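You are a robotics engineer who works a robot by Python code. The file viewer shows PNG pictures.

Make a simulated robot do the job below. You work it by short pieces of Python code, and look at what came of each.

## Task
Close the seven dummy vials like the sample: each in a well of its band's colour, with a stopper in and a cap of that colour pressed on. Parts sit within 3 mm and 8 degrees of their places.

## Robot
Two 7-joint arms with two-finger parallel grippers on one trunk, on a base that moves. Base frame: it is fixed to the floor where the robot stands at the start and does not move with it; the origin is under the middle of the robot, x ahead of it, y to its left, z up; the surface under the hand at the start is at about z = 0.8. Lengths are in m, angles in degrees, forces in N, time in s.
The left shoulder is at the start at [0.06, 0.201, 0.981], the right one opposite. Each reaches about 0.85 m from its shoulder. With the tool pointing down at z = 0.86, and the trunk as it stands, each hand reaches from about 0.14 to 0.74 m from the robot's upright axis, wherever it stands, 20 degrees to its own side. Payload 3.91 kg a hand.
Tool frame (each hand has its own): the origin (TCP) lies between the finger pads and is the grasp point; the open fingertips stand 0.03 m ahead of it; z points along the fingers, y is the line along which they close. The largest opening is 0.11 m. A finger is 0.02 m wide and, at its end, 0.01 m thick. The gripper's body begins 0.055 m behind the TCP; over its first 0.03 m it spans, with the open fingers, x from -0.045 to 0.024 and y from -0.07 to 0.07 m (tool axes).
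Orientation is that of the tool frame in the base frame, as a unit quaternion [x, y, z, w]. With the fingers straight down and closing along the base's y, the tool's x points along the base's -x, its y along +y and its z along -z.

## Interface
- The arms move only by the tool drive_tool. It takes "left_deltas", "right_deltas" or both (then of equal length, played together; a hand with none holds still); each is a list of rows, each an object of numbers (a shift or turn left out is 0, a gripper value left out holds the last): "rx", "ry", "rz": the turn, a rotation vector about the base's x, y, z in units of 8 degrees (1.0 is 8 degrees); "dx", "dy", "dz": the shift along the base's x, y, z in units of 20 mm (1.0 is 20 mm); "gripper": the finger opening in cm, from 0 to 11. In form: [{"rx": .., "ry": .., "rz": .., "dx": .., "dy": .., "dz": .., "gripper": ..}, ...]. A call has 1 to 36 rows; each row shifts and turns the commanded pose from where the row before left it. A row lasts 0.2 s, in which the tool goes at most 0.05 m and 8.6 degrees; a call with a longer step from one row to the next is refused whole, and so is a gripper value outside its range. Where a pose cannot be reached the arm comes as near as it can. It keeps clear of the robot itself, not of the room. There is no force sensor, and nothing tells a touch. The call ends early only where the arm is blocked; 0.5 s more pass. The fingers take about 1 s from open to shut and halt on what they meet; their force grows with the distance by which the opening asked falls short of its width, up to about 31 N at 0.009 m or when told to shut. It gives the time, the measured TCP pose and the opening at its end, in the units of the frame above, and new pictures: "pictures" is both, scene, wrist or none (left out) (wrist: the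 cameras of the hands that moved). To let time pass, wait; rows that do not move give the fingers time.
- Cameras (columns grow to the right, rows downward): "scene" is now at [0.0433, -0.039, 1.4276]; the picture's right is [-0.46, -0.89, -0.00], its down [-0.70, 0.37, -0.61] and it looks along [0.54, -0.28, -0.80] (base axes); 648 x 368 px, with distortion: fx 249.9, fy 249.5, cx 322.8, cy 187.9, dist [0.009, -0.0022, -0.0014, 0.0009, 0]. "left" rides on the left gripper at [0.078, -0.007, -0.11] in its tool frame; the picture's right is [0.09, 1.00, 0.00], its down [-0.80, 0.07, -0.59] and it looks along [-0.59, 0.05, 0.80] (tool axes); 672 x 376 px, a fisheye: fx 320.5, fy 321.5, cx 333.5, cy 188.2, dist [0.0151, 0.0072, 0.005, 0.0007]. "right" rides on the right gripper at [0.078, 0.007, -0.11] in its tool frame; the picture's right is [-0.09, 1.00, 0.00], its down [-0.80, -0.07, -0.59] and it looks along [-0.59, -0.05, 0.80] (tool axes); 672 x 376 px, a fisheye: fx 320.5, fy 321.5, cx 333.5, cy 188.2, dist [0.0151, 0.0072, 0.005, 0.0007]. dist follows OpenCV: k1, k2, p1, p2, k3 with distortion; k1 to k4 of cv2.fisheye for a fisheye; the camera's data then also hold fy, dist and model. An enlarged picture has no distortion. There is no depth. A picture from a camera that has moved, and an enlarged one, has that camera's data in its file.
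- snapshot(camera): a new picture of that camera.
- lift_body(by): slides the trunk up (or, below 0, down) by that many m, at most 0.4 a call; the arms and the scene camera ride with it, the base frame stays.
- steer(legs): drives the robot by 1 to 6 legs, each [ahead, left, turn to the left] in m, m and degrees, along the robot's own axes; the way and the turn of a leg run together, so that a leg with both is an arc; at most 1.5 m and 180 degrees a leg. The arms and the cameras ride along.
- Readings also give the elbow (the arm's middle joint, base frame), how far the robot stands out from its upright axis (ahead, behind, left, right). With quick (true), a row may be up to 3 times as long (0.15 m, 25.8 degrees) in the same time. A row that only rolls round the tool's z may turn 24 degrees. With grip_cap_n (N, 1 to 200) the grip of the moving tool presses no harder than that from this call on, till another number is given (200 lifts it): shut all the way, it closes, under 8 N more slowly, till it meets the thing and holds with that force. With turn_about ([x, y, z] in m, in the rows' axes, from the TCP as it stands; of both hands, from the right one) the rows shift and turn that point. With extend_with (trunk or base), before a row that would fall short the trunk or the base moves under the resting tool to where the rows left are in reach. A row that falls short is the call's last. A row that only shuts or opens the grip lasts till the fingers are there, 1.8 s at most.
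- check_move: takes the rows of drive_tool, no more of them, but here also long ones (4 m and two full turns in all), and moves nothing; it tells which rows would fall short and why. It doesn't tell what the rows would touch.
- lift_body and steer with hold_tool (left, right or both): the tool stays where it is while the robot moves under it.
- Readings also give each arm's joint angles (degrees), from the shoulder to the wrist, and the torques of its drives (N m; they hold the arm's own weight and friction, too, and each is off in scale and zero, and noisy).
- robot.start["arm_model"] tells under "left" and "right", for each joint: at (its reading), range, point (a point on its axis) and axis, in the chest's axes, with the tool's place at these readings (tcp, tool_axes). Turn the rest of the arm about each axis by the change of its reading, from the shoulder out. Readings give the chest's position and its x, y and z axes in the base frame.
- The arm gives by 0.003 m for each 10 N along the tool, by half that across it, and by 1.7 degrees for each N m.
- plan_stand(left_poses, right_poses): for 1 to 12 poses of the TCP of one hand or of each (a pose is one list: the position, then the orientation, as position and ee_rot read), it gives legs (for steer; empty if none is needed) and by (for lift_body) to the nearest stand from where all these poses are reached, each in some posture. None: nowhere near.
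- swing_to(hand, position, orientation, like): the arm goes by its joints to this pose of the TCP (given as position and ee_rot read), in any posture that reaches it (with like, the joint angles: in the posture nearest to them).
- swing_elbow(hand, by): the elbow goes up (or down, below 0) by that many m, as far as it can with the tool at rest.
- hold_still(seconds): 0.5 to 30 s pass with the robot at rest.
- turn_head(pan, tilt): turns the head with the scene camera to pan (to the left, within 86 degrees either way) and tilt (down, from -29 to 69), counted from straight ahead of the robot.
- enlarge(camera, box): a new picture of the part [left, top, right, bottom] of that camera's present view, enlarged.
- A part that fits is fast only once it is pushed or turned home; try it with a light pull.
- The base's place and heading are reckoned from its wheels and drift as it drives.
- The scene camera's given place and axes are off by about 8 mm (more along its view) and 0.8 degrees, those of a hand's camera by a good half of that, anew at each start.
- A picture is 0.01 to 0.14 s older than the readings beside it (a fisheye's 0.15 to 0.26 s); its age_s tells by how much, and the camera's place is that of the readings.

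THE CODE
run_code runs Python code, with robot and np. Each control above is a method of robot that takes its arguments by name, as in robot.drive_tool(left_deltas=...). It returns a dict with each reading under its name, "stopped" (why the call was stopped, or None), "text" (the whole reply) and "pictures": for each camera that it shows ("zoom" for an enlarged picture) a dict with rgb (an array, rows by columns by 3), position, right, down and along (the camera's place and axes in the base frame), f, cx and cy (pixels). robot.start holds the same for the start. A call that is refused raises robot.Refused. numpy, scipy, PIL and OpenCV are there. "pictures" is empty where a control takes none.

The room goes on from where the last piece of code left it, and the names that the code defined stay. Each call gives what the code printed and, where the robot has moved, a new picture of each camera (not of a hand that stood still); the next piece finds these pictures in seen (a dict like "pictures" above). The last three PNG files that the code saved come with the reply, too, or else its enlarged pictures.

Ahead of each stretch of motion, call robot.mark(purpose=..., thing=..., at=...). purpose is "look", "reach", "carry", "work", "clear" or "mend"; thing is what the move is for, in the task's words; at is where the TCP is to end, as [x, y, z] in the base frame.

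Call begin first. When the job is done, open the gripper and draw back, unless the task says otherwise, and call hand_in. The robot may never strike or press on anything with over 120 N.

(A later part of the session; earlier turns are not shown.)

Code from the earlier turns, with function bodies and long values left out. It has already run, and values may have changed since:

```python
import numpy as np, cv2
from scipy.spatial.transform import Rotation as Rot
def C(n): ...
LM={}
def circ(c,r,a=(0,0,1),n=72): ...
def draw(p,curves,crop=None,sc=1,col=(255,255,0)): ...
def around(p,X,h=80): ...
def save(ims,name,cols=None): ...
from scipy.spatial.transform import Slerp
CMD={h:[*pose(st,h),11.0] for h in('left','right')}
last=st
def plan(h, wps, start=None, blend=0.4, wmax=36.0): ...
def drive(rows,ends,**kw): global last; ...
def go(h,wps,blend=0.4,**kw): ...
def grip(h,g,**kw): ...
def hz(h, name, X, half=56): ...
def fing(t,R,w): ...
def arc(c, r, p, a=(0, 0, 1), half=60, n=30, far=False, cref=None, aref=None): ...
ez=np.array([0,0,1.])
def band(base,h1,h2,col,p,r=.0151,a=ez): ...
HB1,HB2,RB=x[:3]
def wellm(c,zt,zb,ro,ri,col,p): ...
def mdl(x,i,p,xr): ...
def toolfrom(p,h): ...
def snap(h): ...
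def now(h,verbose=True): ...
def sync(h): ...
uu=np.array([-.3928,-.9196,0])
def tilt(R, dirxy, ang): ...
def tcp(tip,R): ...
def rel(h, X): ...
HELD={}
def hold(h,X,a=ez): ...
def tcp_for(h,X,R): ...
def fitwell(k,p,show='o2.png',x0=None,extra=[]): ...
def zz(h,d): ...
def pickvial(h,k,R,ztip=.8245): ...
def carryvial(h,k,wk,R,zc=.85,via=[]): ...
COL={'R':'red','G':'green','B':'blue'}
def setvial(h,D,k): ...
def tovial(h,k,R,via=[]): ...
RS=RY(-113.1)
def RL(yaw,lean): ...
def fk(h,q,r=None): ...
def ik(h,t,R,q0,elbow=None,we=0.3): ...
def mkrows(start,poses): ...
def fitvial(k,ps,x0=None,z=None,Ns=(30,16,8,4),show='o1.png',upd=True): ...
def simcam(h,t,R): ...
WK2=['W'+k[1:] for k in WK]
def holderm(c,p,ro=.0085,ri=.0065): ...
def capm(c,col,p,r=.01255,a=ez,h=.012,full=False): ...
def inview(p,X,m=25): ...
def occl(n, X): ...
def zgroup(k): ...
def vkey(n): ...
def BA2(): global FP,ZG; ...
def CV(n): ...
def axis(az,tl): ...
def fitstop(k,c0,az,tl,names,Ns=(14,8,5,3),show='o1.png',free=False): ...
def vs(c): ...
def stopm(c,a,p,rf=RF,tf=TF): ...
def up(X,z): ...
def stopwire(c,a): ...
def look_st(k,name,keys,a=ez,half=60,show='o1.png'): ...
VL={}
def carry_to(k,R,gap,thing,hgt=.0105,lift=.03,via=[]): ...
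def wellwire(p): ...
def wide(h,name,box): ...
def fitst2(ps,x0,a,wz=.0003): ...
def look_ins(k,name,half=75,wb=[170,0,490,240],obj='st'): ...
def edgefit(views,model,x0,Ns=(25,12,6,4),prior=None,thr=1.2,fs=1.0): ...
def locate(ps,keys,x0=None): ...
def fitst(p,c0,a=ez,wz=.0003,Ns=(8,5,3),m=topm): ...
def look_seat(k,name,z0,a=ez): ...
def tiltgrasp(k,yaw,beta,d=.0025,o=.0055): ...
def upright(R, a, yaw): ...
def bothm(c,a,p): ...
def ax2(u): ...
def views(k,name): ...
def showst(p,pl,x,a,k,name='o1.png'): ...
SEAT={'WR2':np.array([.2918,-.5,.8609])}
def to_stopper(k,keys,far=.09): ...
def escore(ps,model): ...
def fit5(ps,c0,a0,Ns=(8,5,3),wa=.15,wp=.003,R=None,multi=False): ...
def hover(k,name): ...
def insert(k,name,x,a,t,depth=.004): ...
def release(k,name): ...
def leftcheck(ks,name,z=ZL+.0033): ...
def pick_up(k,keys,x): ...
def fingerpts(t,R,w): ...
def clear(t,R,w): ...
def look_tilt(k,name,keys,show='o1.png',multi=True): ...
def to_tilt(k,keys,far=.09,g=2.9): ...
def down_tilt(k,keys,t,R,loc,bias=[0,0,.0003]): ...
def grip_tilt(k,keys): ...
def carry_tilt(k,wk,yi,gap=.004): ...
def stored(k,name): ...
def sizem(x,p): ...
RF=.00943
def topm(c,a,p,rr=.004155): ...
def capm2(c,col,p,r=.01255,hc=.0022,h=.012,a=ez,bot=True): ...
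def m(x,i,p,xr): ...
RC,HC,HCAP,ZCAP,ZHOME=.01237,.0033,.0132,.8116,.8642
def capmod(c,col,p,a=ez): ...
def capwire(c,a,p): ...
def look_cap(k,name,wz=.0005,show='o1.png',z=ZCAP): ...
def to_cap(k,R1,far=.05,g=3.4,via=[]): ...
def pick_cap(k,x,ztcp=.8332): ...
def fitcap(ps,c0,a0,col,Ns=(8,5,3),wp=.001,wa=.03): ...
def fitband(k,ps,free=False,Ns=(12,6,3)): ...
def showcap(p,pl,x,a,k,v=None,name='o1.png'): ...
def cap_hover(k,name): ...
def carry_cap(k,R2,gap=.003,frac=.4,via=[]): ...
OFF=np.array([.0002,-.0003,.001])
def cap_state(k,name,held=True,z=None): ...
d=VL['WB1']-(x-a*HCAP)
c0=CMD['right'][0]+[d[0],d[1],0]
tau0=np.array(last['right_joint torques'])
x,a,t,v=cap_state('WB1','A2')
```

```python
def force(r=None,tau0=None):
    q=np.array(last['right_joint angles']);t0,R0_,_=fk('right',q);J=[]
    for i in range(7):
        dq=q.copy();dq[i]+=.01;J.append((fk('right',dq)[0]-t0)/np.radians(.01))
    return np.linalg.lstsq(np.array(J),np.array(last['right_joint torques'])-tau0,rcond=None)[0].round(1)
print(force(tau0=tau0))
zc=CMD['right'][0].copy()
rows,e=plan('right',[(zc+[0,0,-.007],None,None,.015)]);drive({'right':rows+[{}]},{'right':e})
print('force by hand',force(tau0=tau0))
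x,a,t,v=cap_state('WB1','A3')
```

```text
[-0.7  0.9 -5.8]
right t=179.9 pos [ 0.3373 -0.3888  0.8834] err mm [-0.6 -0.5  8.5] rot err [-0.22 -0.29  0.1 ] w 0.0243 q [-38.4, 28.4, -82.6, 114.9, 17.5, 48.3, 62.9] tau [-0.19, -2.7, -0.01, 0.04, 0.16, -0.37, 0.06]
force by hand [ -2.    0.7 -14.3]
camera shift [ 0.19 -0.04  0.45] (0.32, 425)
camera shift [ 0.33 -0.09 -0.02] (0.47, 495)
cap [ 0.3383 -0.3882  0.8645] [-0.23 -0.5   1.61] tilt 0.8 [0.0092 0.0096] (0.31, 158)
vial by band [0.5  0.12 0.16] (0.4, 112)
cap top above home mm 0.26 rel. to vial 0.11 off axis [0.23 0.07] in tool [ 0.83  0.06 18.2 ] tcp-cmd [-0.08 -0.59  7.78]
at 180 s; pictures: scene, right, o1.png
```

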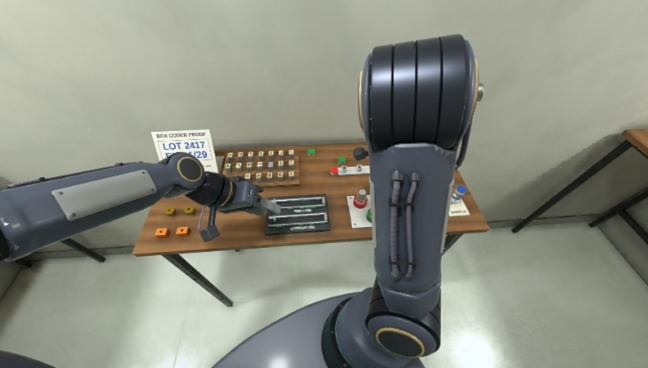

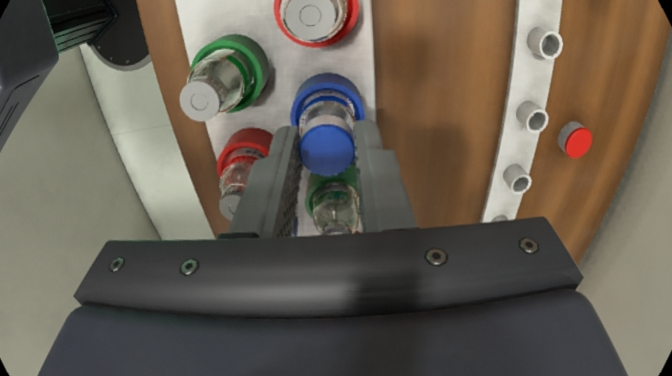

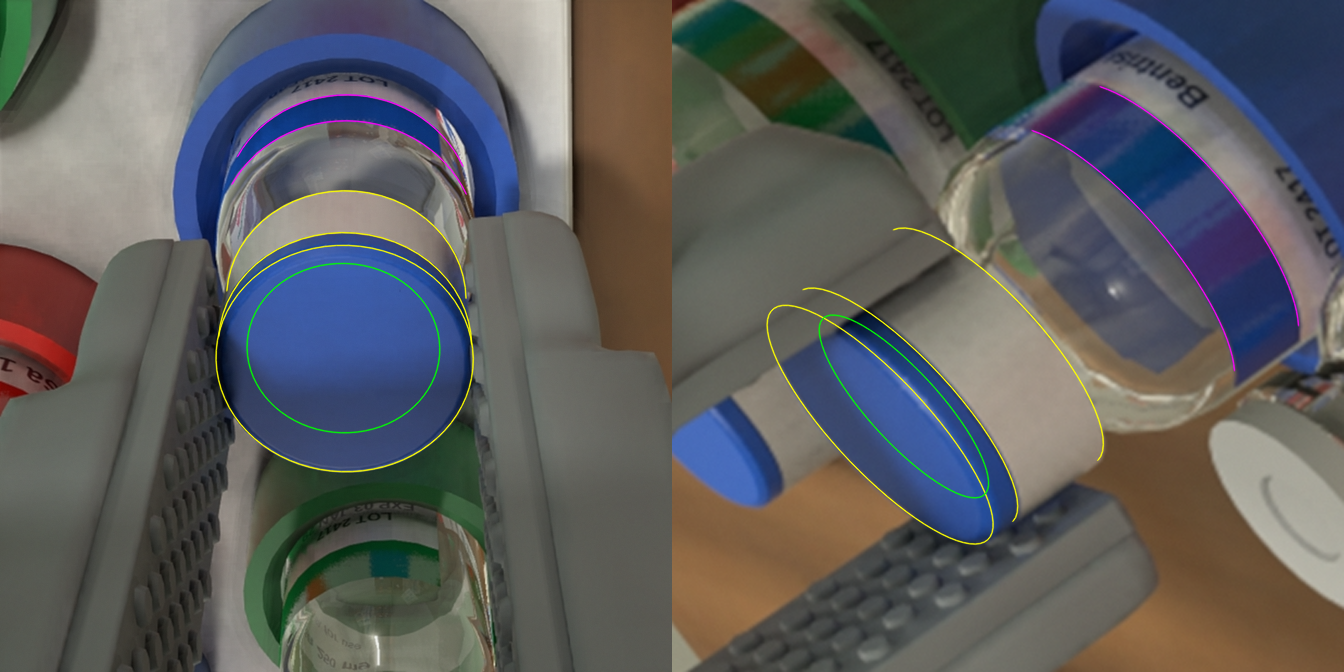

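```python
HELD['right']=(np.array([.0008,0,.0182]),HELD['right'][1])
rows,e=plan('right',[(CMD['right'][0]+[0,0,.0105],None,None,.02)]);drive({'right':rows+[{}]},{'right':e})
print('force by hand',force(tau0=tau0))
x,a,t,v=cap_state('WB1','A4')
```

```text
right t=181.2 pos [ 0.3365 -0.3882  0.8868] err mm [-1.4  0.1  1.4] rot err [-0.03 -0.16  0.  ] w 0.0241 q [-39.6, 28.0, -83.8, 114.9, 17.0, 48.9, 63.3] tau [-2.16, -3.93, -0.99, -4.89, 0.08, -0.05, 0.01]
force by hand [-1.1  0.8  5.2]
camera shift [0.2  0.65 0.03] (0.25, 431)
camera shift [-1.7   0.42 -1.24] (0.45, 486)
cap [ 0.3369 -0.3886  0.867 ] [-0.1  -0.17  0.33] tilt 0.2 [0.0024 0.0034] (0.47, 160)
vial by band [-0.74  0.02  2.72] (0.47, 114)
cap top above home mm 2.77 rel. to vial 0.05 off axis [ 0.1 -0.2] in tool [ 0.61 -0.03 17.87] tcp-cmd [-1.26 -0.83 -0.55]
at 181 s; pictures: scene, right, o1.png
```

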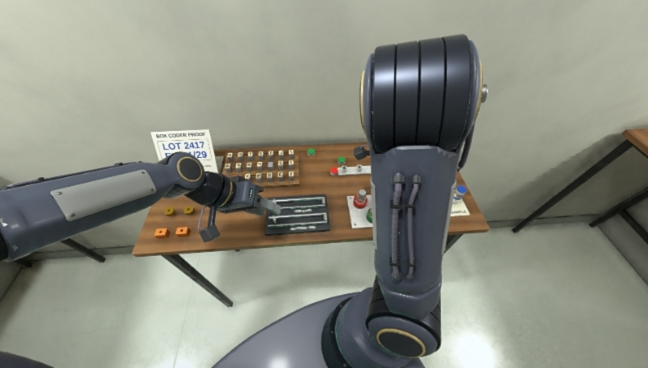

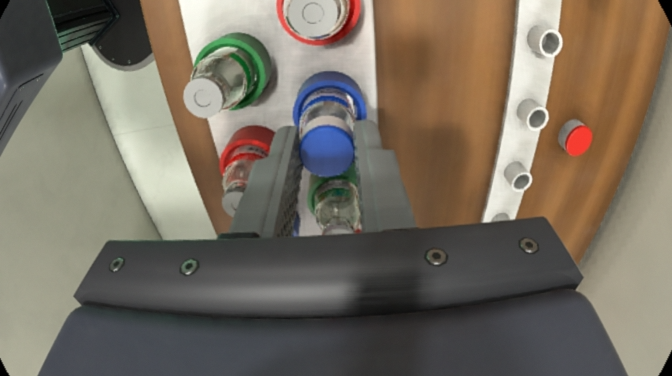

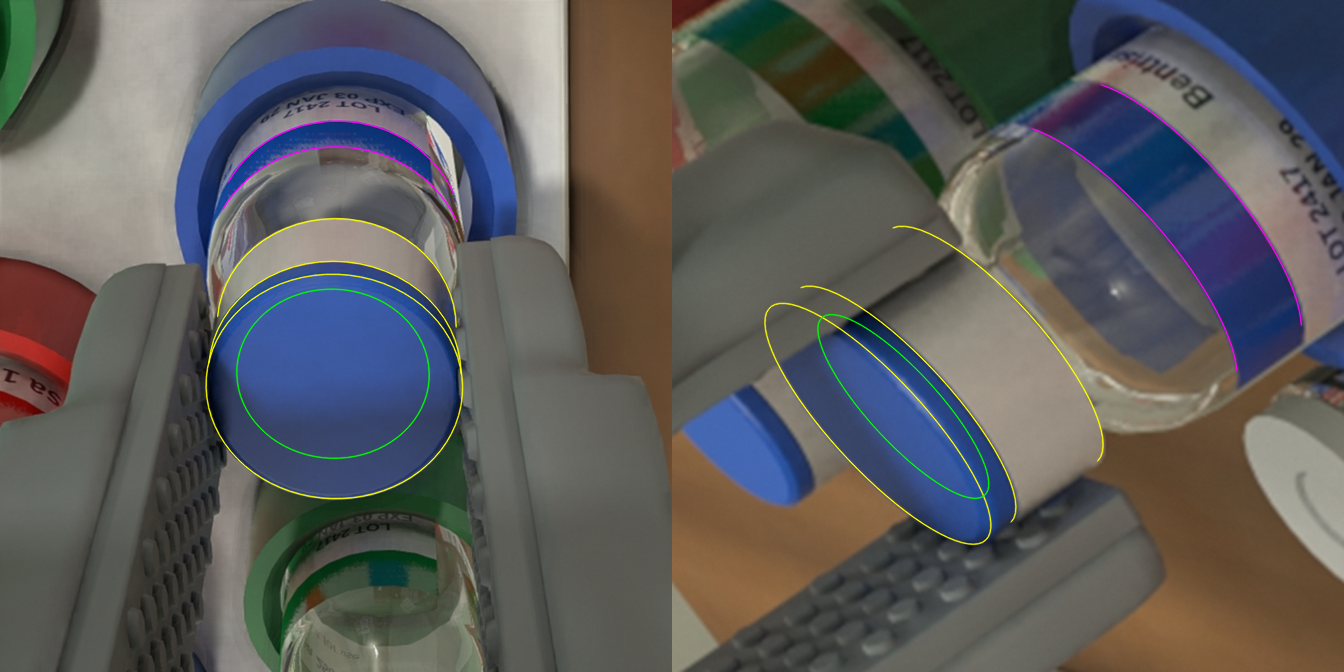

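```python
def finish(k,dz):
    robot.mark(purpose='clear',thing=COL[k[1]]+' cap',at=(CMD['right'][0]+[0,0,.025]).tolist())
    rows,e=plan('right',[(CMD['right'][0]+[0,0,-dz],None,None,.015)]);rows+=[dict(gripper=3.4)];e[2]=3.4
    drive({'right':rows},{'right':e})
finish('WB1',.0036)
OFF=np.array([-.0003,-.0004,.0003])
LM['cR1']=np.array([.5074,-.3275,.8116])
x,t,R,loc=to_cap('cR1',RS,far=.07)
```

```text
right t=182.7 pos [ 0.3368 -0.3888  0.8837] err mm [-1.1 -0.5  1.9] rot err [-0.03 -0.16  0.  ] w 0.0343 q [-38.9, 28.3, -83.1, 115.0, 17.3, 48.5, 63.2] tau [-2.42, -4.33, -1.19, -4.57, 0.05, -0.03, 0.04]
right t=185.2 pos [ 0.5071 -0.3265  0.8571] err mm [-0.6  0.6  1.8] rot err [0. 0. 0.] w 0.0343 q [-26.7, 50.1, -64.0, 87.7, 29.8, 58.7, 76.1] tau [-4.84, -12.39, -2.58, -4.47, 0.1, -0.1, -0.02]
cR1 [ 0.5068 -0.3257  0.8107] [-0.6  1.8 -0.9] (0.35, 90) in tool [ 1.6919  0.0201 45.7503]
at 185 s; pictures: scene, right, o1.png
```

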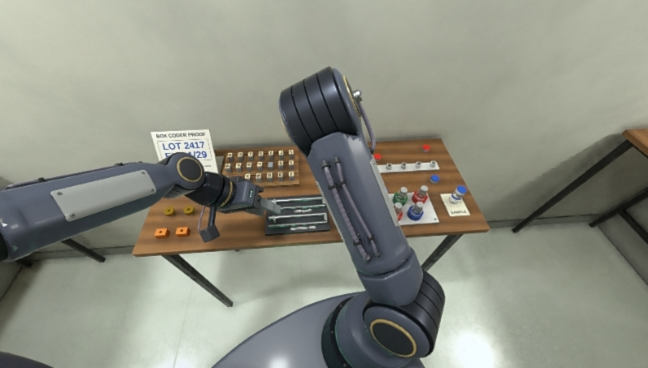

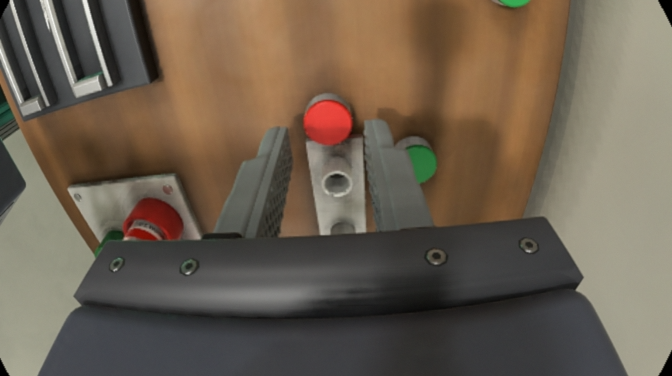

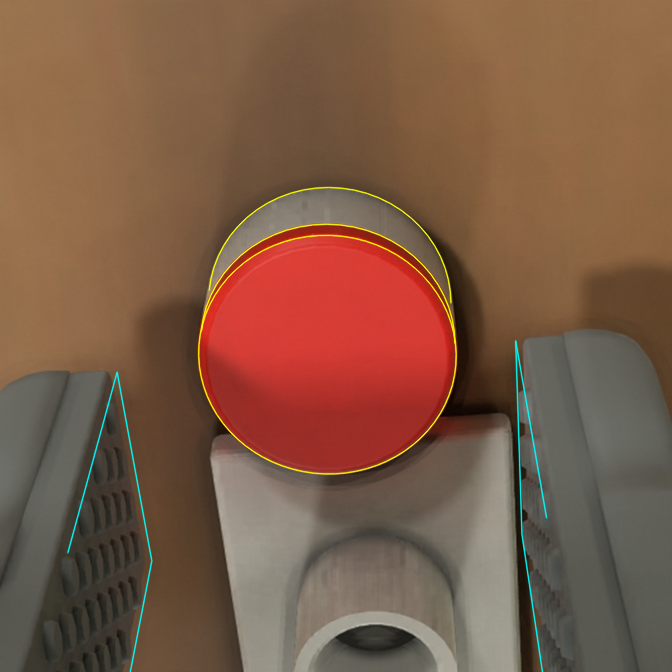

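```python
pick_cap('cR1',x-uu*.0003,ztcp=.8347)
OFF=np.array([-.0004,-.0006,.002])
carry_cap('WR1',RS,frac=.45)
x,a,t,v,q=cap_hover('WR1','B1')
```

```text
right t=186.4 pos [ 0.507  -0.3241  0.8355] err mm [-1.4  1.2  0.8] rot err [0. 0. 0.] w 0.0343 q [-25.6, 52.4, -63.1, 88.5, 32.3, 56.2, 74.6] tau [-4.5, -12.5, -2.64, -4.26, 0.1, -0.1, 0.0]
right t=187.2 pos [ 0.507  -0.3238  0.8357] err mm [-1.4  1.5  1. ] rot err [0. 0. 0.] w 0.0243 q [-25.6, 52.5, -63.1, 88.5, 32.2, 56.3, 74.7] tau [-4.9, -12.58, -2.86, -4.42, 0.04, -0.02, 0.04]
cR1 [ 0.5071 -0.3261  0.8126] [-0.3  1.4  1. ] (0.47, 90) in tool [-1.0802  0.0053 22.3468]
right t=189.7 pos [ 0.361  -0.3327  0.8998] err mm [ 0.1 -0.3  2.3] rot err [0. 0. 0.] w 0.0243 q [-50.3, 31.7, -84.9, 115.2, 18.5, 51.8, 72.2] tau [-2.05, -3.42, -1.11, -4.48, 0.13, -0.11, 0.0]
camera shift [-0.63 -0.08  0.32] (0.33, 357)
camera shift [-1.46  0.42 -1.3 ] (0.5, 546)
cap [ 0.3598 -0.3344  0.8769] [-0.03  0.06  0.22] tilt 0.4 [-0.0054  0.0045] (0.4, 161)
vial by band [0.01 0.23 0.23] (0.52, 120)
cap bottom - stopper top [-0.1867 -0.4167  2.7181] seat-VL [ 0.0043 -0.0228] in tool [-1.0335 -0.0436 22.1277] tcp-cmd [-0.5545 -1.0223  1.4972]
at 190 s; pictures: scene, right, og.png, o1.png
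```

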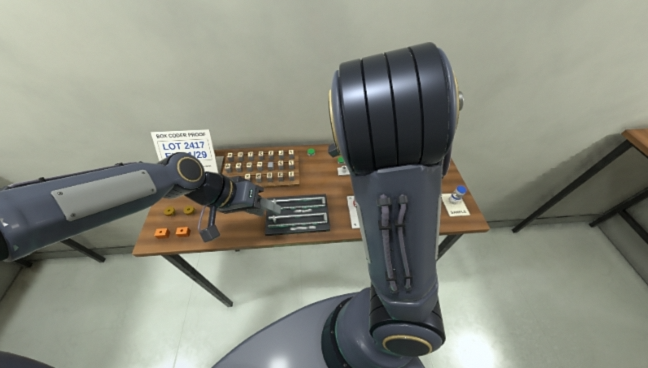

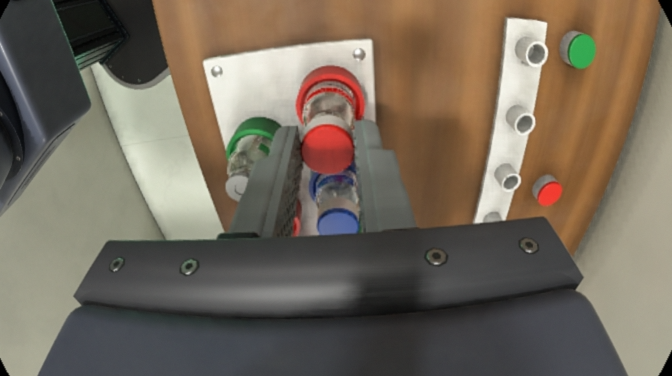

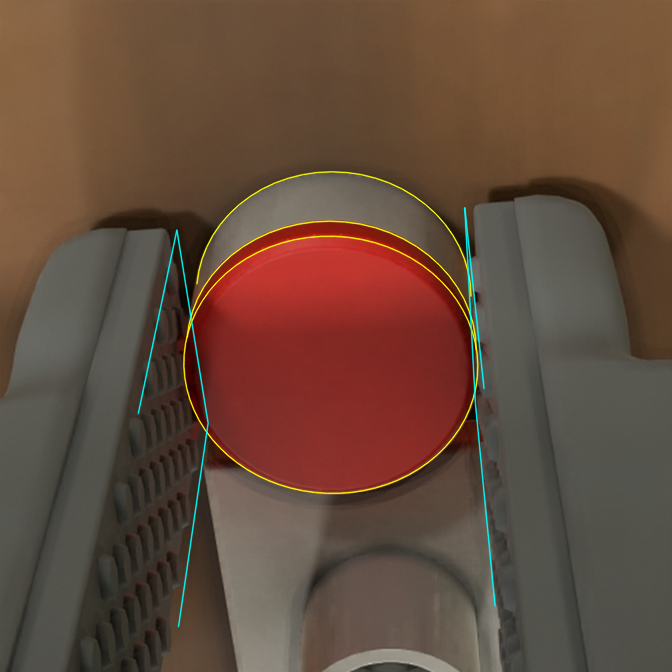

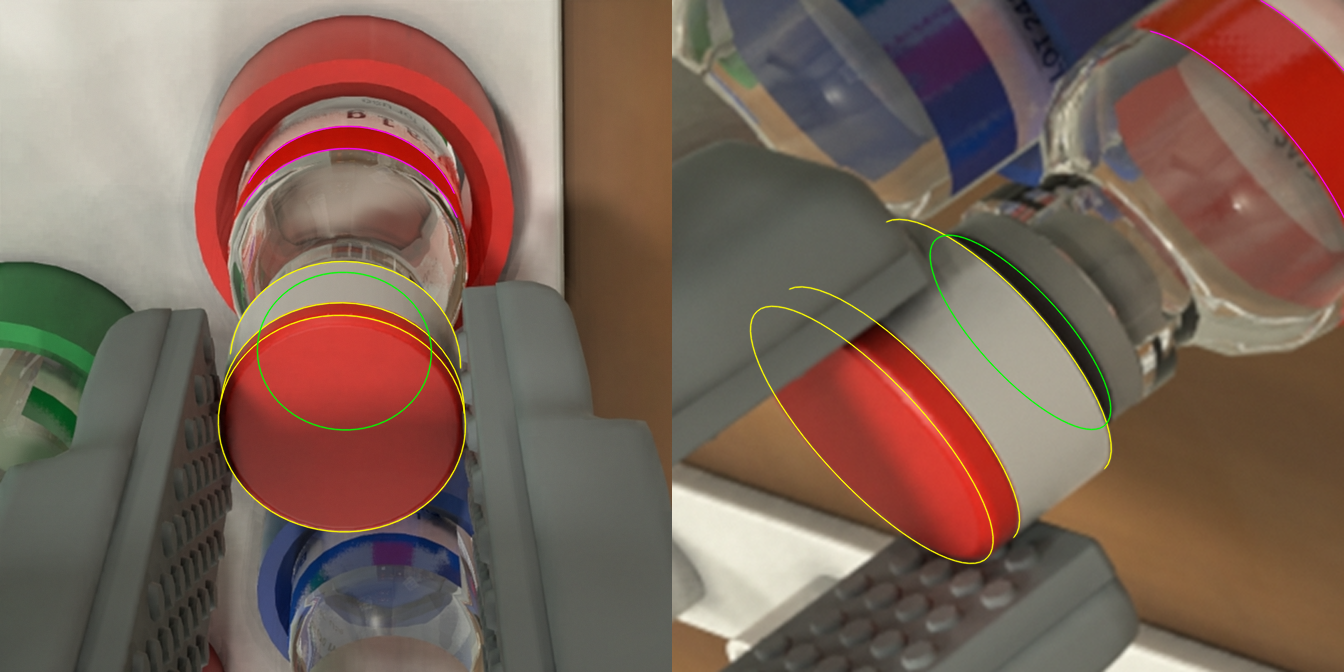

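```python
def press(k,name,x,a,t,v,q,over=.0100):
    global tau0
    tau0=np.array(last['right_joint torques'])
    if q[0]<.8 and q[1]>40: VL[k][:2]=v[:2]
    d=VL[k]-(x-a*HCAP);c0=CMD['right'][0]+[d[0],d[1],0];zh=ZHOME+(t[2]-x[2])
    robot.mark(purpose='work',thing=COL[k[1]]+' cap',at=up(c0,zh).tolist())
    rows,e=plan('right',[(c0+[0,0,-.0015],None,None,.012),(up(c0,zh-over),None,None,.018)]);drive({'right':rows+[{}]},{'right':e})
    print('force by hand',force(tau0=tau0))
    x,a,t,v=cap_state(k,name,z=ZHOME);HELD['right']=(CMD['right'][1].T@(x-t),HELD['right'][1])
    assert abs(x[2]-ZHOME)<.001
    return x,a,t,v
def pull(k,name,x,t):
    z=t[2]+.003
    rows,e=plan('right',[(up(CMD['right'][0],z),None,None,.022)]);drive({'right':rows},{'right':e})
    x,a,t,v=cap_state(k,name);rel_=(x[2]-v[2])*1000-59.3;rise=x[2]-ZHOME
    print('FAST' if abs(rel_)<.7 and rise>.0015 else 'UNSURE',rise)
    assert abs(rel_)<.7 and rise>.0015
    return rise
x,a,t,v=press('WR1','B2',x,a,t,v,q)
rise=pull('WR1','B3',x,t)
```

```text
right t=191.8 pos [ 0.3618 -0.3318  0.884 ] err mm [0.7 0.  7.7] rot err [-0.1  -0.06  0.  ] w 0.0243 q [-46.7, 32.7, -81.4, 116.1, 20.0, 48.8, 71.1] tau [-1.17, -2.11, 0.16, -0.02, 0.21, -0.15, 0.06]
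force by hand [ -1.6   1.9 -14.7]
camera shift [ 0.68 -0.63  0.78] (0.38, 282)
camera shift [-0.82 -0.85  0.77] (0.5, 545)
cap [ 0.3605 -0.334   0.8642] [ 0.35 -0.15  0.02] tilt 0.6 [ 0.01   -0.0013] (0.28, 162)
vial by band [ 0.31 -0.01  0.31] (0.44, 120)
cap top above home mm 0.02 rel. to vial -0.29 off axis [ 0.04 -0.14] in tool [-1.19  0.05 20.35] tcp-cmd [-0.18 -0.97  8.23]
right t=193.1 pos [ 0.3609 -0.332   0.8877] err mm [-0.2 -0.2  0.1] rot err [0. 0. 0.] w 0.0242 q [-48.1, 32.2, -82.6, 116.1, 19.5, 49.6, 71.5] tau [-2.87, -3.99, -1.62, -4.66, -0.14, 0.24, 0.07]
camera shift [-0.01 -0.33 -0.49] (0.35, 308)
camera shift [-0.04 -0.3   1.  ] (0.52, 538)
cap [ 0.36   -0.3338  0.8678] [-0.05  0.05  1.14] tilt 0.3 [0.0012 0.0046] (0.42, 155)
vial by band [-0.14 -0.    3.52] (0.42, 120)
cap top above home mm 3.6 rel. to vial 0.08 off axis [0.03 0.01] in tool [-1.26 -0.04 19.2 ] tcp-cmd [-0.55 -0.83 -0.56]
FAST 0.0036014624665390294
at 193 s; pictures: scene, right, o1.png
```

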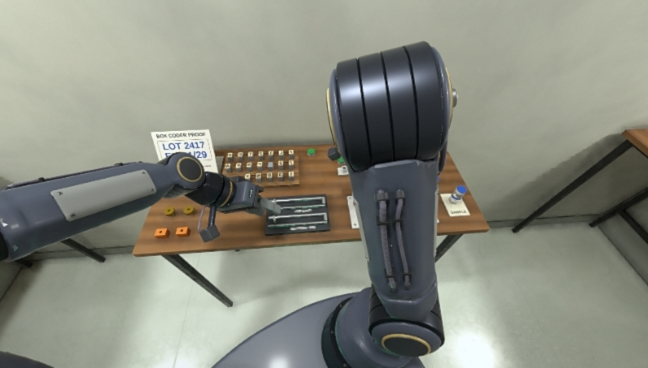

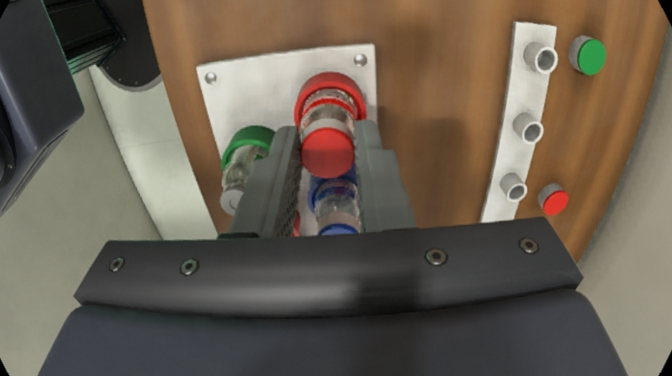

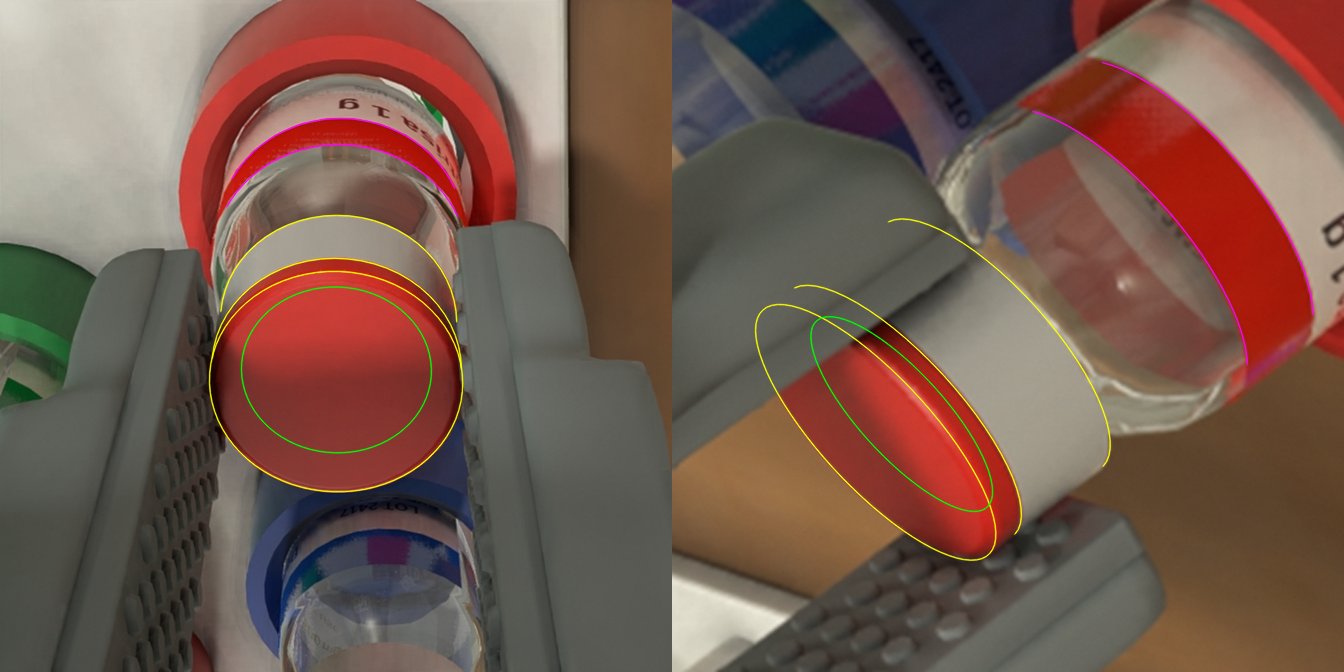

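```python
finish('WR1',rise+.0008)
OFF=np.array([-.0003,-.0004,.0003])
x,t,R,loc=to_cap('cG1',RS,far=.05)
```

```text
right t=194.6 pos [ 0.3595 -0.3312  0.8839] err mm [-1.6  0.6  0.7] rot err [0.  0.  0.1] w 0.0341 q [-47.1, 32.5, -81.7, 116.3, 19.9, 49.0, 71.2] tau [-2.41, -4.04, -1.41, -4.83, 0.04, 0.06, 0.03]
right t=197.3 pos [ 0.5379 -0.3729  0.8558] err mm [-1.8 -0.1  0.5] rot err [0.  0.  0.1] w 0.0341 q [-17.0, 52.8, -61.5, 75.9, 30.0, 63.8, 74.4] tau [-5.63, -13.73, -2.69, -4.68, 0.08, -0.1, 0.09]
cG1 [ 0.5394 -0.3715  0.8124] [-0.   1.6  0.8] (0.29, 90) in tool [ 1.4415  0.3364 43.2663]
at 197 s; pictures: scene, right, o1.png
```

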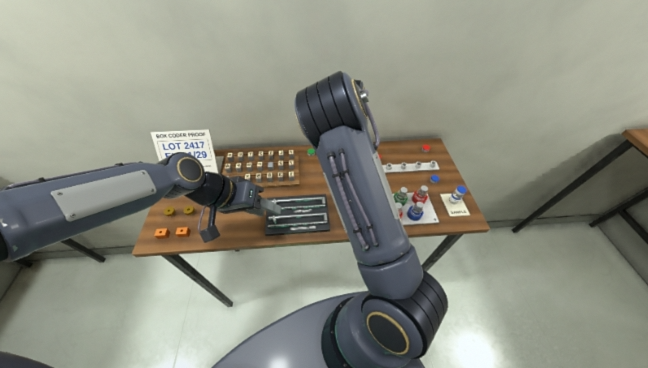

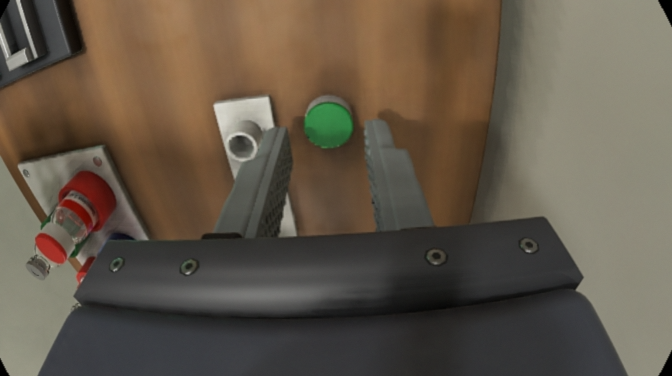

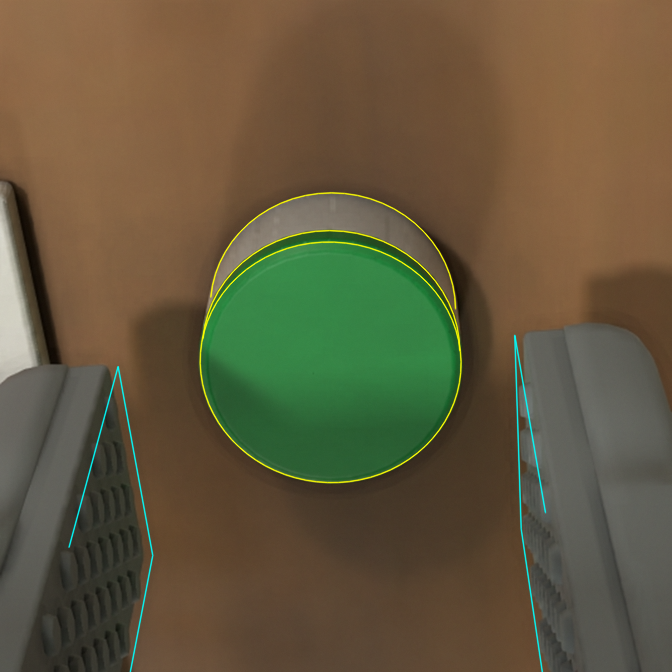

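```python
def carry_cap(k,R2,gap=.003,frac=.4,top=.018):
    c0=CMD['right'][0];R1=CMD['right'][1];e=tcp_for('right',up(VL[k],.861+HCAP+gap)-OFF,R2)
    robot.mark(purpose='carry',thing=COL[k[1]]+' cap',at=(e-[0,0,gap+.01]).tolist())
    sl=Slerp([0,1],Rot.from_matrix([R1,R2]));mid=up(c0+(e-c0)*frac,e[2]+top)
    go('right',[(c0+[0,0,.035],None,None,.1),(mid,sl(frac).as_matrix(),None,.17),(e+[0,0,top],R2,None,.17),(e,R2,None,.055)])
pick_cap('cG1',x+uu*.0005,ztcp=.8347)
OFF=np.array([-.0004,-.0006,.0015])
carry_cap('WG2',RS,frac=.45)
x,a,t,v,q=cap_hover('WG2','C1')
```

```text
right t=198.3 pos [ 0.5384 -0.3717  0.8351] err mm [-1.9  0.3  0.4] rot err [0.03 0.16 0.  ] w 0.0341 q [-16.1, 55.0, -61.2, 76.7, 32.1, 61.7, 73.2] tau [-5.32, -14.36, -2.63, -4.51, 0.14, -0.1, -0.02]
right t=199.1 pos [ 0.5405 -0.3713  0.8348] err mm [0.2 0.7 0.1] rot err [-0.29 -0.19 -0.06] w 0.0243 q [-16.3, 54.9, -61.3, 77.0, 32.2, 61.1, 73.2] tau [-5.38, -14.6, -2.75, -4.76, 0.02, 0.01, 0.03]
cG1 [ 0.5394 -0.3733  0.8127] [ 0.  -0.1  1.1] (0.36, 85) in tool [ 0.5353  0.0658 21.502 ]
right t=202.0 pos [ 0.2997 -0.3399  0.8995] err mm [-0.9  0.   2.3] rot err [0.1  0.06 0.  ] w 0.0243 q [-63.2, 25.8, -100.0, 124.9, 12.3, 48.2, 70.6] tau [-2.11, -0.25, -0.93, -4.41, 0.13, -0.08, 0.06]
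camera shift [-0.77 -0.28  2.48] (0.37, 425)
camera shift [0.01 0.09 1.26] (0.53, 575)
cap [ 0.2989 -0.3402  0.8786] [-0.12 -0.17 -0.37] tilt 0.4 [0.0071 0.0025] (0.27, 169)
vial by band [ 0.34 -0.21  0.15] (0.81, 56)
cap bottom - stopper top [-1.6398 -0.1927  4.407 ] seat-VL [-0.0164 -0.0725] in tool [ 0.3358  0.0255 21.8743] tcp-cmd [-1.7848 -0.6164  3.2789]
at 202 s; pictures: scene, right, og.png, o1.png
```

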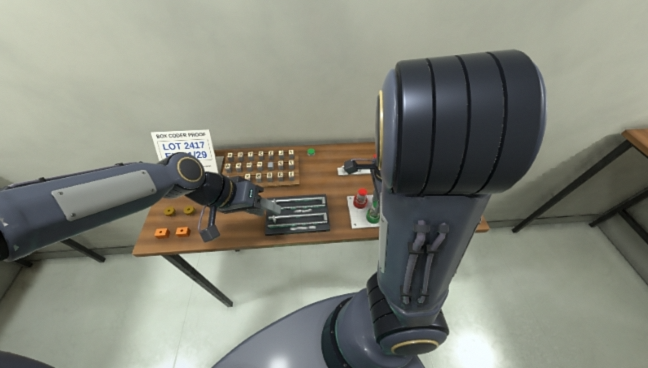

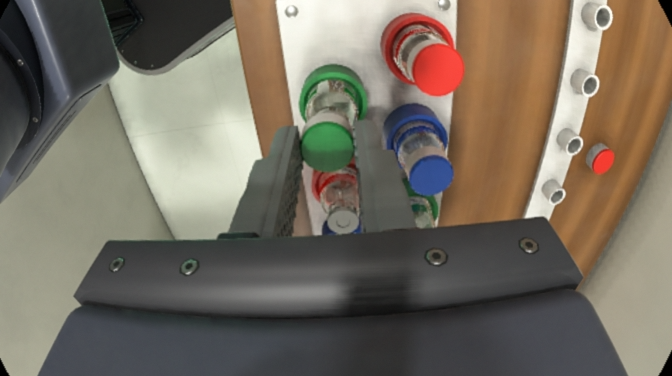

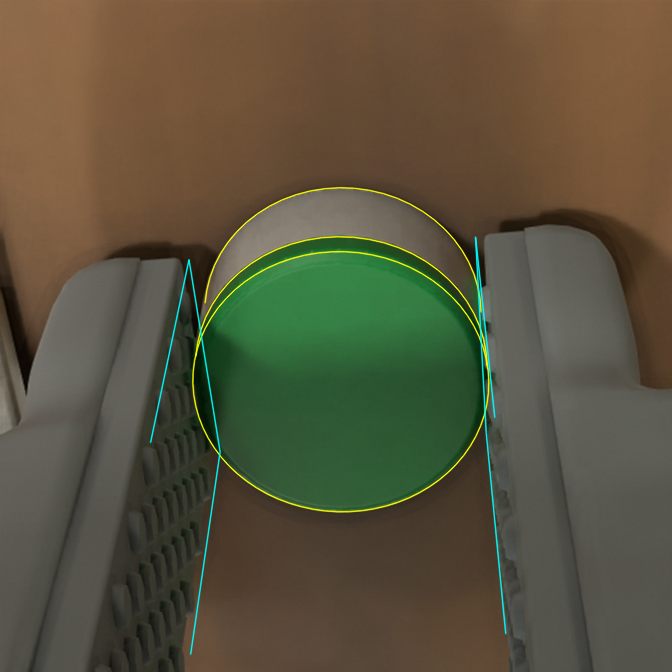

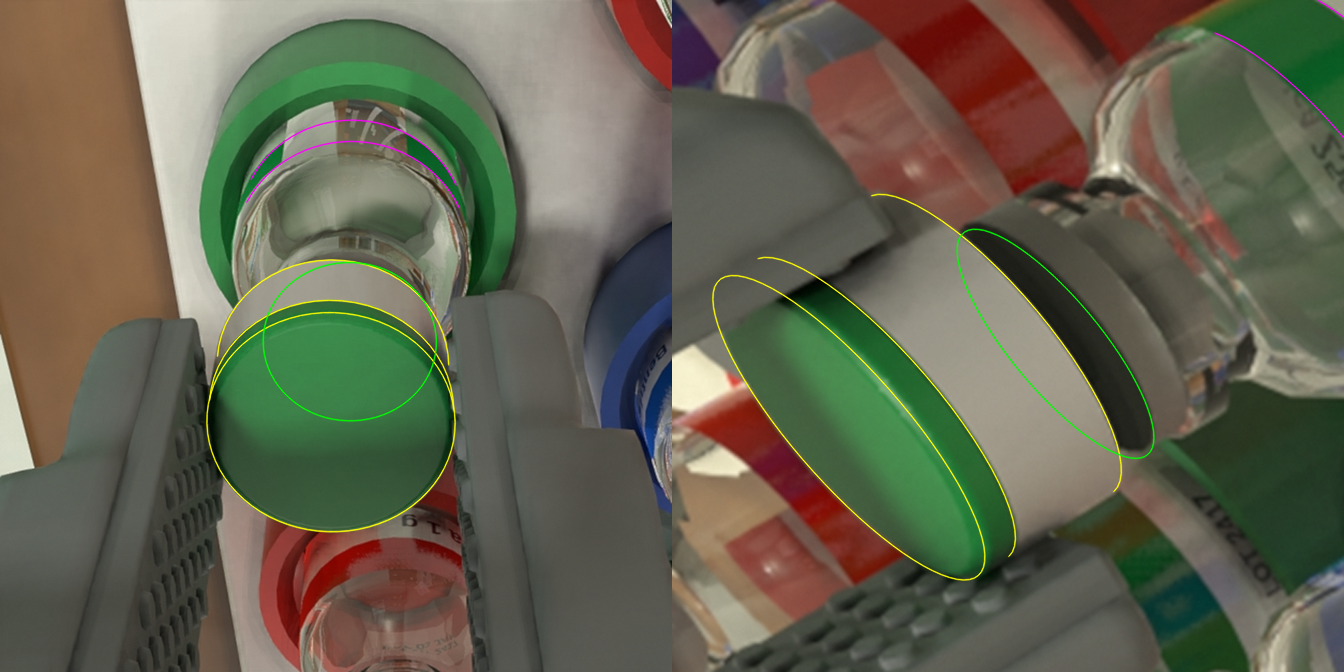

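```python
def press(k,name,x,a,t,v,q,over=.0100):
    global tau0
    tau0=np.array(last['right_joint torques'])
    if q[0]<.8 and q[1]>40: VL[k][:2]=v[:2]
    d=VL[k]-(x-a*HCAP)+.4*(t-CMD['right'][0]-[-.0005,-.0006,0]);c0=CMD['right'][0]+[d[0],d[1],0];zh=ZHOME+(t[2]-x[2])
    robot.mark(purpose='work',thing=COL[k[1]]+' cap',at=up(c0,zh).tolist())
    rows,e=plan('right',[(c0+[0,0,-.0005],None,None,.008),(up(c0,zh-over),None,None,.018)]);drive({'right':rows+[{}]},{'right':e})
    print('force by hand',force(tau0=tau0))
    x,a,t,v=cap_state(k,name,z=ZHOME);HELD['right']=(CMD['right'][1].T@(x-t),HELD['right'][1])
    assert abs(x[2]-ZHOME)<.001
    return x,a,t,v
x,a,t,v=press('WG2','C2',x,a,t,v,q)
rise=pull('WG2','C3',x,t)
```

```text
right t=204.2 pos [ 0.301  -0.3389  0.884 ] err mm [-0.7  0.8  7.9] rot err [0.  0.  0.1] w 0.0242 q [-57.2, 25.7, -93.8, 125.6, 13.1, 44.8, 70.2] tau [-0.73, -0.86, 0.18, -0.2, 0.29, -0.41, 0.12]
force by hand [  1.8   0.4 -22. ]
camera shift [-0.39 -1.63 -0.12] (0.31, 354)
camera shift [ 1.1  -0.1   0.07] (0.63, 549)
cap [ 0.3015 -0.34    0.8644] [1.   0.02 0.2 ] tilt 0.6 [0.0103 0.0005] (0.31, 160)
vial by band [ 0.85 -0.1   0.4 ] (0.52, 56)
cap top above home mm 0.2 rel. to vial -0.2 off axis [0.15 0.12] in tool [ 0.36  0.04 18.94] tcp-cmd [-0.41 -0.58  7.27]
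right t=205.6 pos [ 0.3011 -0.3395  0.8879] err mm [-0.6  0.2  1.6] rot err [ 0.16 -0.03  0.  ] w 0.0242 q [-59.2, 25.6, -95.9, 125.5, 12.9, 45.9, 70.4] tau [-1.97, -0.56, -0.91, -4.72, 0.0, 0.05, 0.07]
camera shift [ 0.42  0.75 -1.17] (0.29, 377)
camera shift [-0.73 -0.17 -0.88] (0.65, 566)
cap [ 0.3009 -0.3404  0.8671] [-0.12 -0.22 -0.13] tilt 0.8 [0.0087 0.0115] (0.55, 160)
vial by band [ 0.23 -0.27  2.8 ] (0.54, 61)
cap top above home mm 2.92 rel. to vial 0.11 off axis [ 0.16 -0.05] in tool [ 0.07  0.02 19.08] tcp-cmd [-0.86 -0.7  -0.15]
FAST 0.0029153276797895256
at 206 s; pictures: scene, right, o1.png
```

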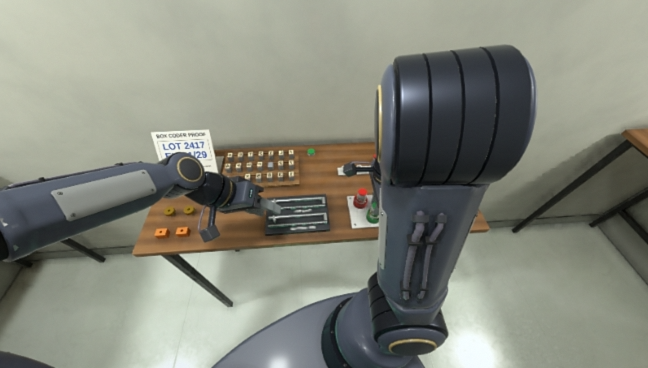

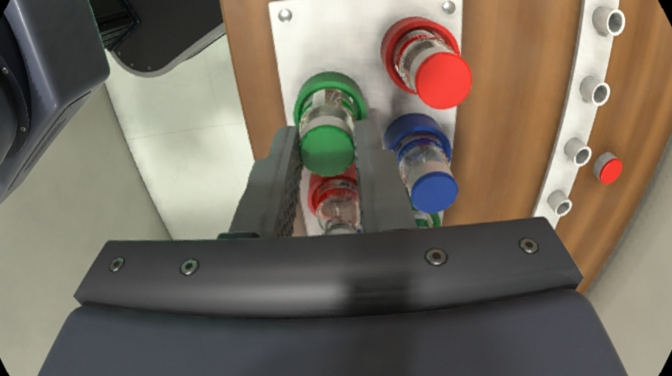

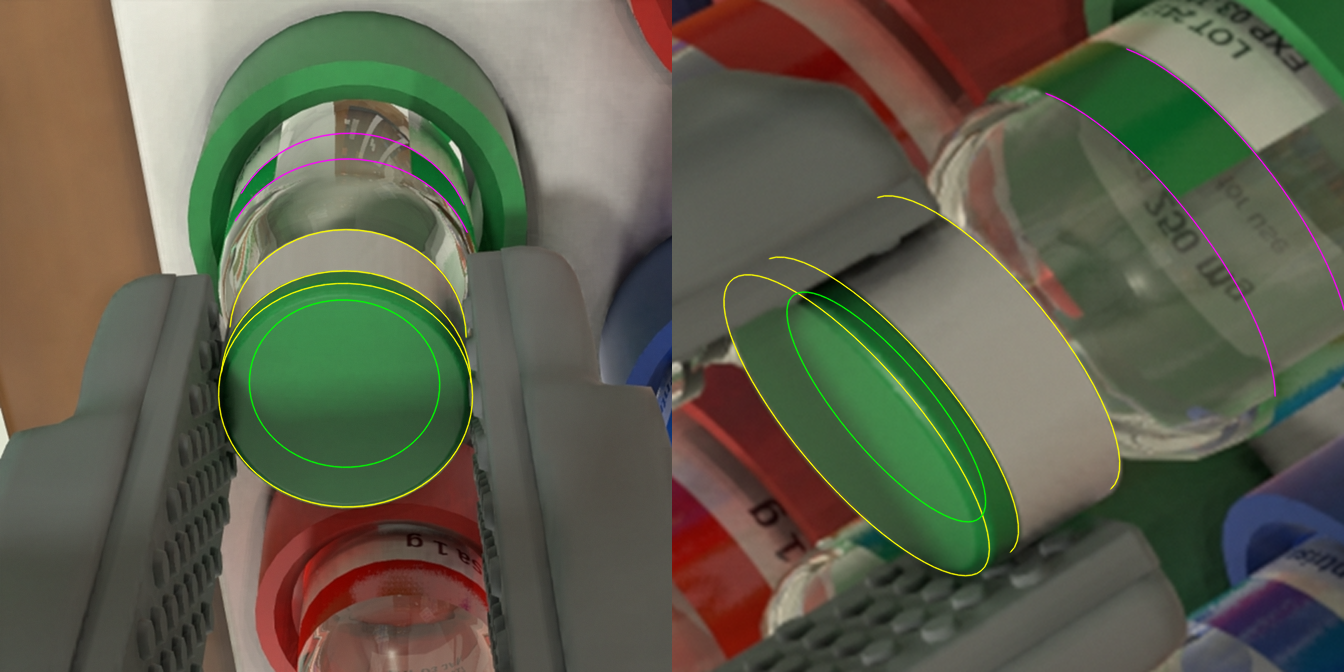

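```python
p=hz('right','D0',up(VL['WR3'],.84),45);pw=wide('right','D0w',[170,0,490,240]);(p,pw),sh=locate([p,pw],WK2)
v3,q3=fitband('WR3',[p],Ns=(24,12,6,3));print((v3-LM['WR3'])[:2]*1000)
save(draw(p,[c[0] for c in band(v3,HB1,HB2,'R',p,RB)]+wellwire(p)),'o2.png')
finish('WG2',rise+.0008)
OFF=np.array([-.0003,-.0004,.0003])
x,t,R,loc=to_cap('cR2',RS,far=.11)
```

```text
camera shift [ 0.45  0.69 -1.24] (0.28, 328)
vial by band [ 1.   -1.58  0.01] (0.59, 46)
[ 0.73   -0.7583]
right t=207.1 pos [ 0.3023 -0.3389  0.8841] err mm [0.6 0.8 1.5] rot err [0.1  0.06 0.  ] w 0.034 q [-57.9, 25.7, -94.6, 125.7, 13.1, 45.1, 70.3] tau [-1.81, -1.37, -0.84, -4.42, 0.03, -0.01, 0.04]
right t=210.2 pos [ 0.4943 -0.4893  0.8563] err mm [-1.6  0.9  1. ] rot err [ 0.03 -0.25  0.  ] w 0.034 q [-1.8, 48.3, -59.2, 72.2, 27.9, 64.7, 62.7] tau [-4.66, -14.74, -2.49, -5.17, 0.03, -0.11, 0.05]
cR2 [ 0.4946 -0.4905  0.8131] [-1.   0.2  1.5] (0.37, 90) in tool [ 1.0048  0.5671 43.006 ]
at 210 s; pictures: scene, right, o2.png, o1.png
```

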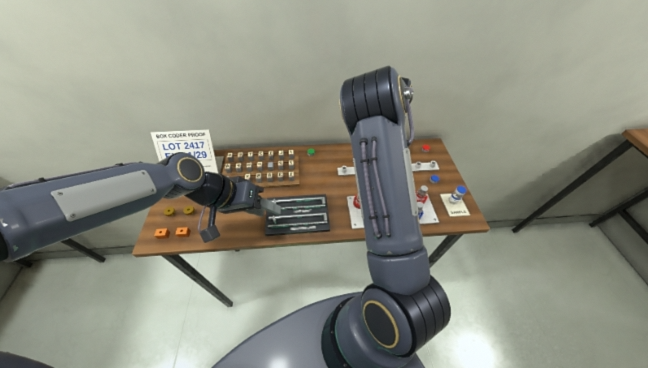

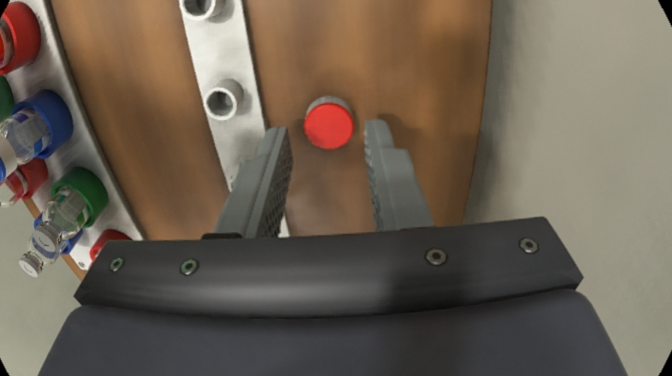

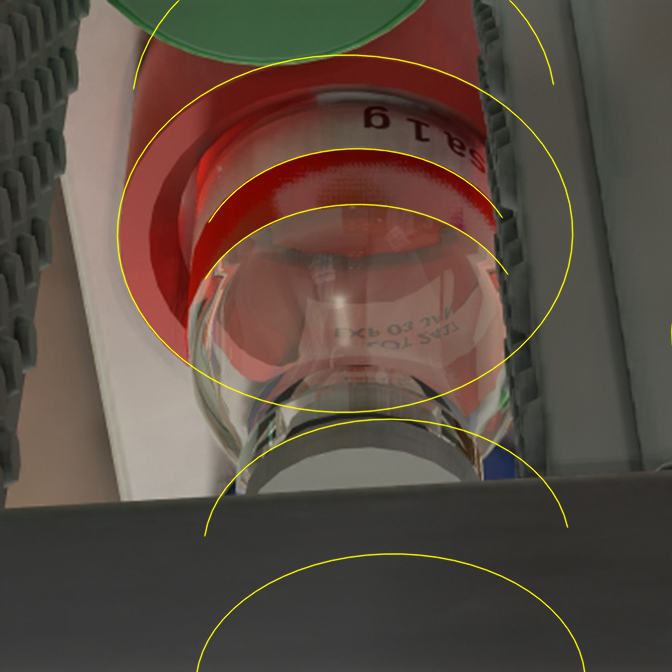

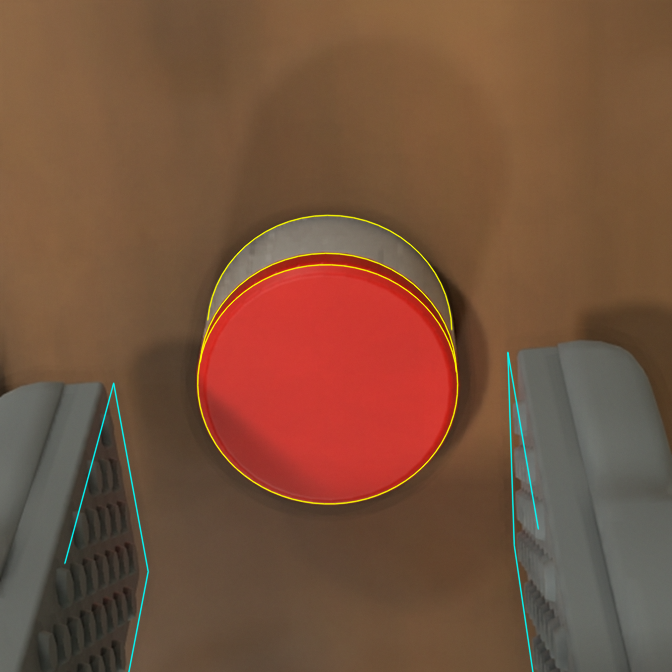

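```python
VL['WR3'][:2]=v3[:2];SEAT['WR3']=up(v3,.861)
pick_cap('cR2',x+uu*.0005,ztcp=.8345)
OFF=np.array([-.0006,-.0006,.0015])
carry_cap('WR3',RS,frac=.45)
x,a,t,v,q=cap_hover('WR3','D1')
```

```text
right t=211.4 pos [ 0.4956 -0.49    0.8343] err mm [-1.   0.1 -0.2] rot err [ 0.03 -0.25  0.  ] w 0.034 q [-0.4, 50.0, -57.9, 72.9, 28.9, 62.2, 62.1] tau [-4.93, -14.69, -2.4, -4.74, 0.1, -0.09, 0.04]
right t=212.2 pos [ 0.495  -0.4896  0.8354] err mm [-1.6  0.5  0.9] rot err [ 0.06 -0.1   0.  ] w 0.0242 q [-0.4, 50.0, -57.9, 72.7, 28.8, 62.4, 62.1] tau [-4.88, -15.07, -2.53, -4.96, 0.03, -0.01, 0.03]
cR2 [ 0.4953 -0.49    0.813 ] [-0.3  0.7  1.4] (0.42, 88) in tool [ 0.4626  0.0342 22.3597]
right t=215.1 pos [ 0.2793 -0.396   0.8985] err mm [0.5 0.7 0.4] rot err [ 0.06 -0.1   0.  ] w 0.0242 q [-56.6, 20.0, -103.0, 121.9, 7.3, 48.3, 64.1] tau [-2.05, 0.32, -0.8, -4.49, 0.06, -0.08, 0.01]
camera shift [-0.24  0.63  1.61] (0.38, 438)
camera shift [-0.6   0.38 -0.69] (0.49, 525)
cap [ 0.2781 -0.3959  0.8785] [-0.1  -0.11 -0.2 ] tilt 0.6 [-0.0008  0.011 ] (0.29, 170)
vial by band [0.16 0.41 0.22] (0.54, 100)
cap bottom - stopper top [-0.2894  0.8721  4.3185] seat-VL [0. 0.] in tool [ 0.3218 -0.0108 22.5629] tcp-cmd [-0.7148  0.5376  3.0213]
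at 215 s; pictures: scene, right, og.png, o1.png
```

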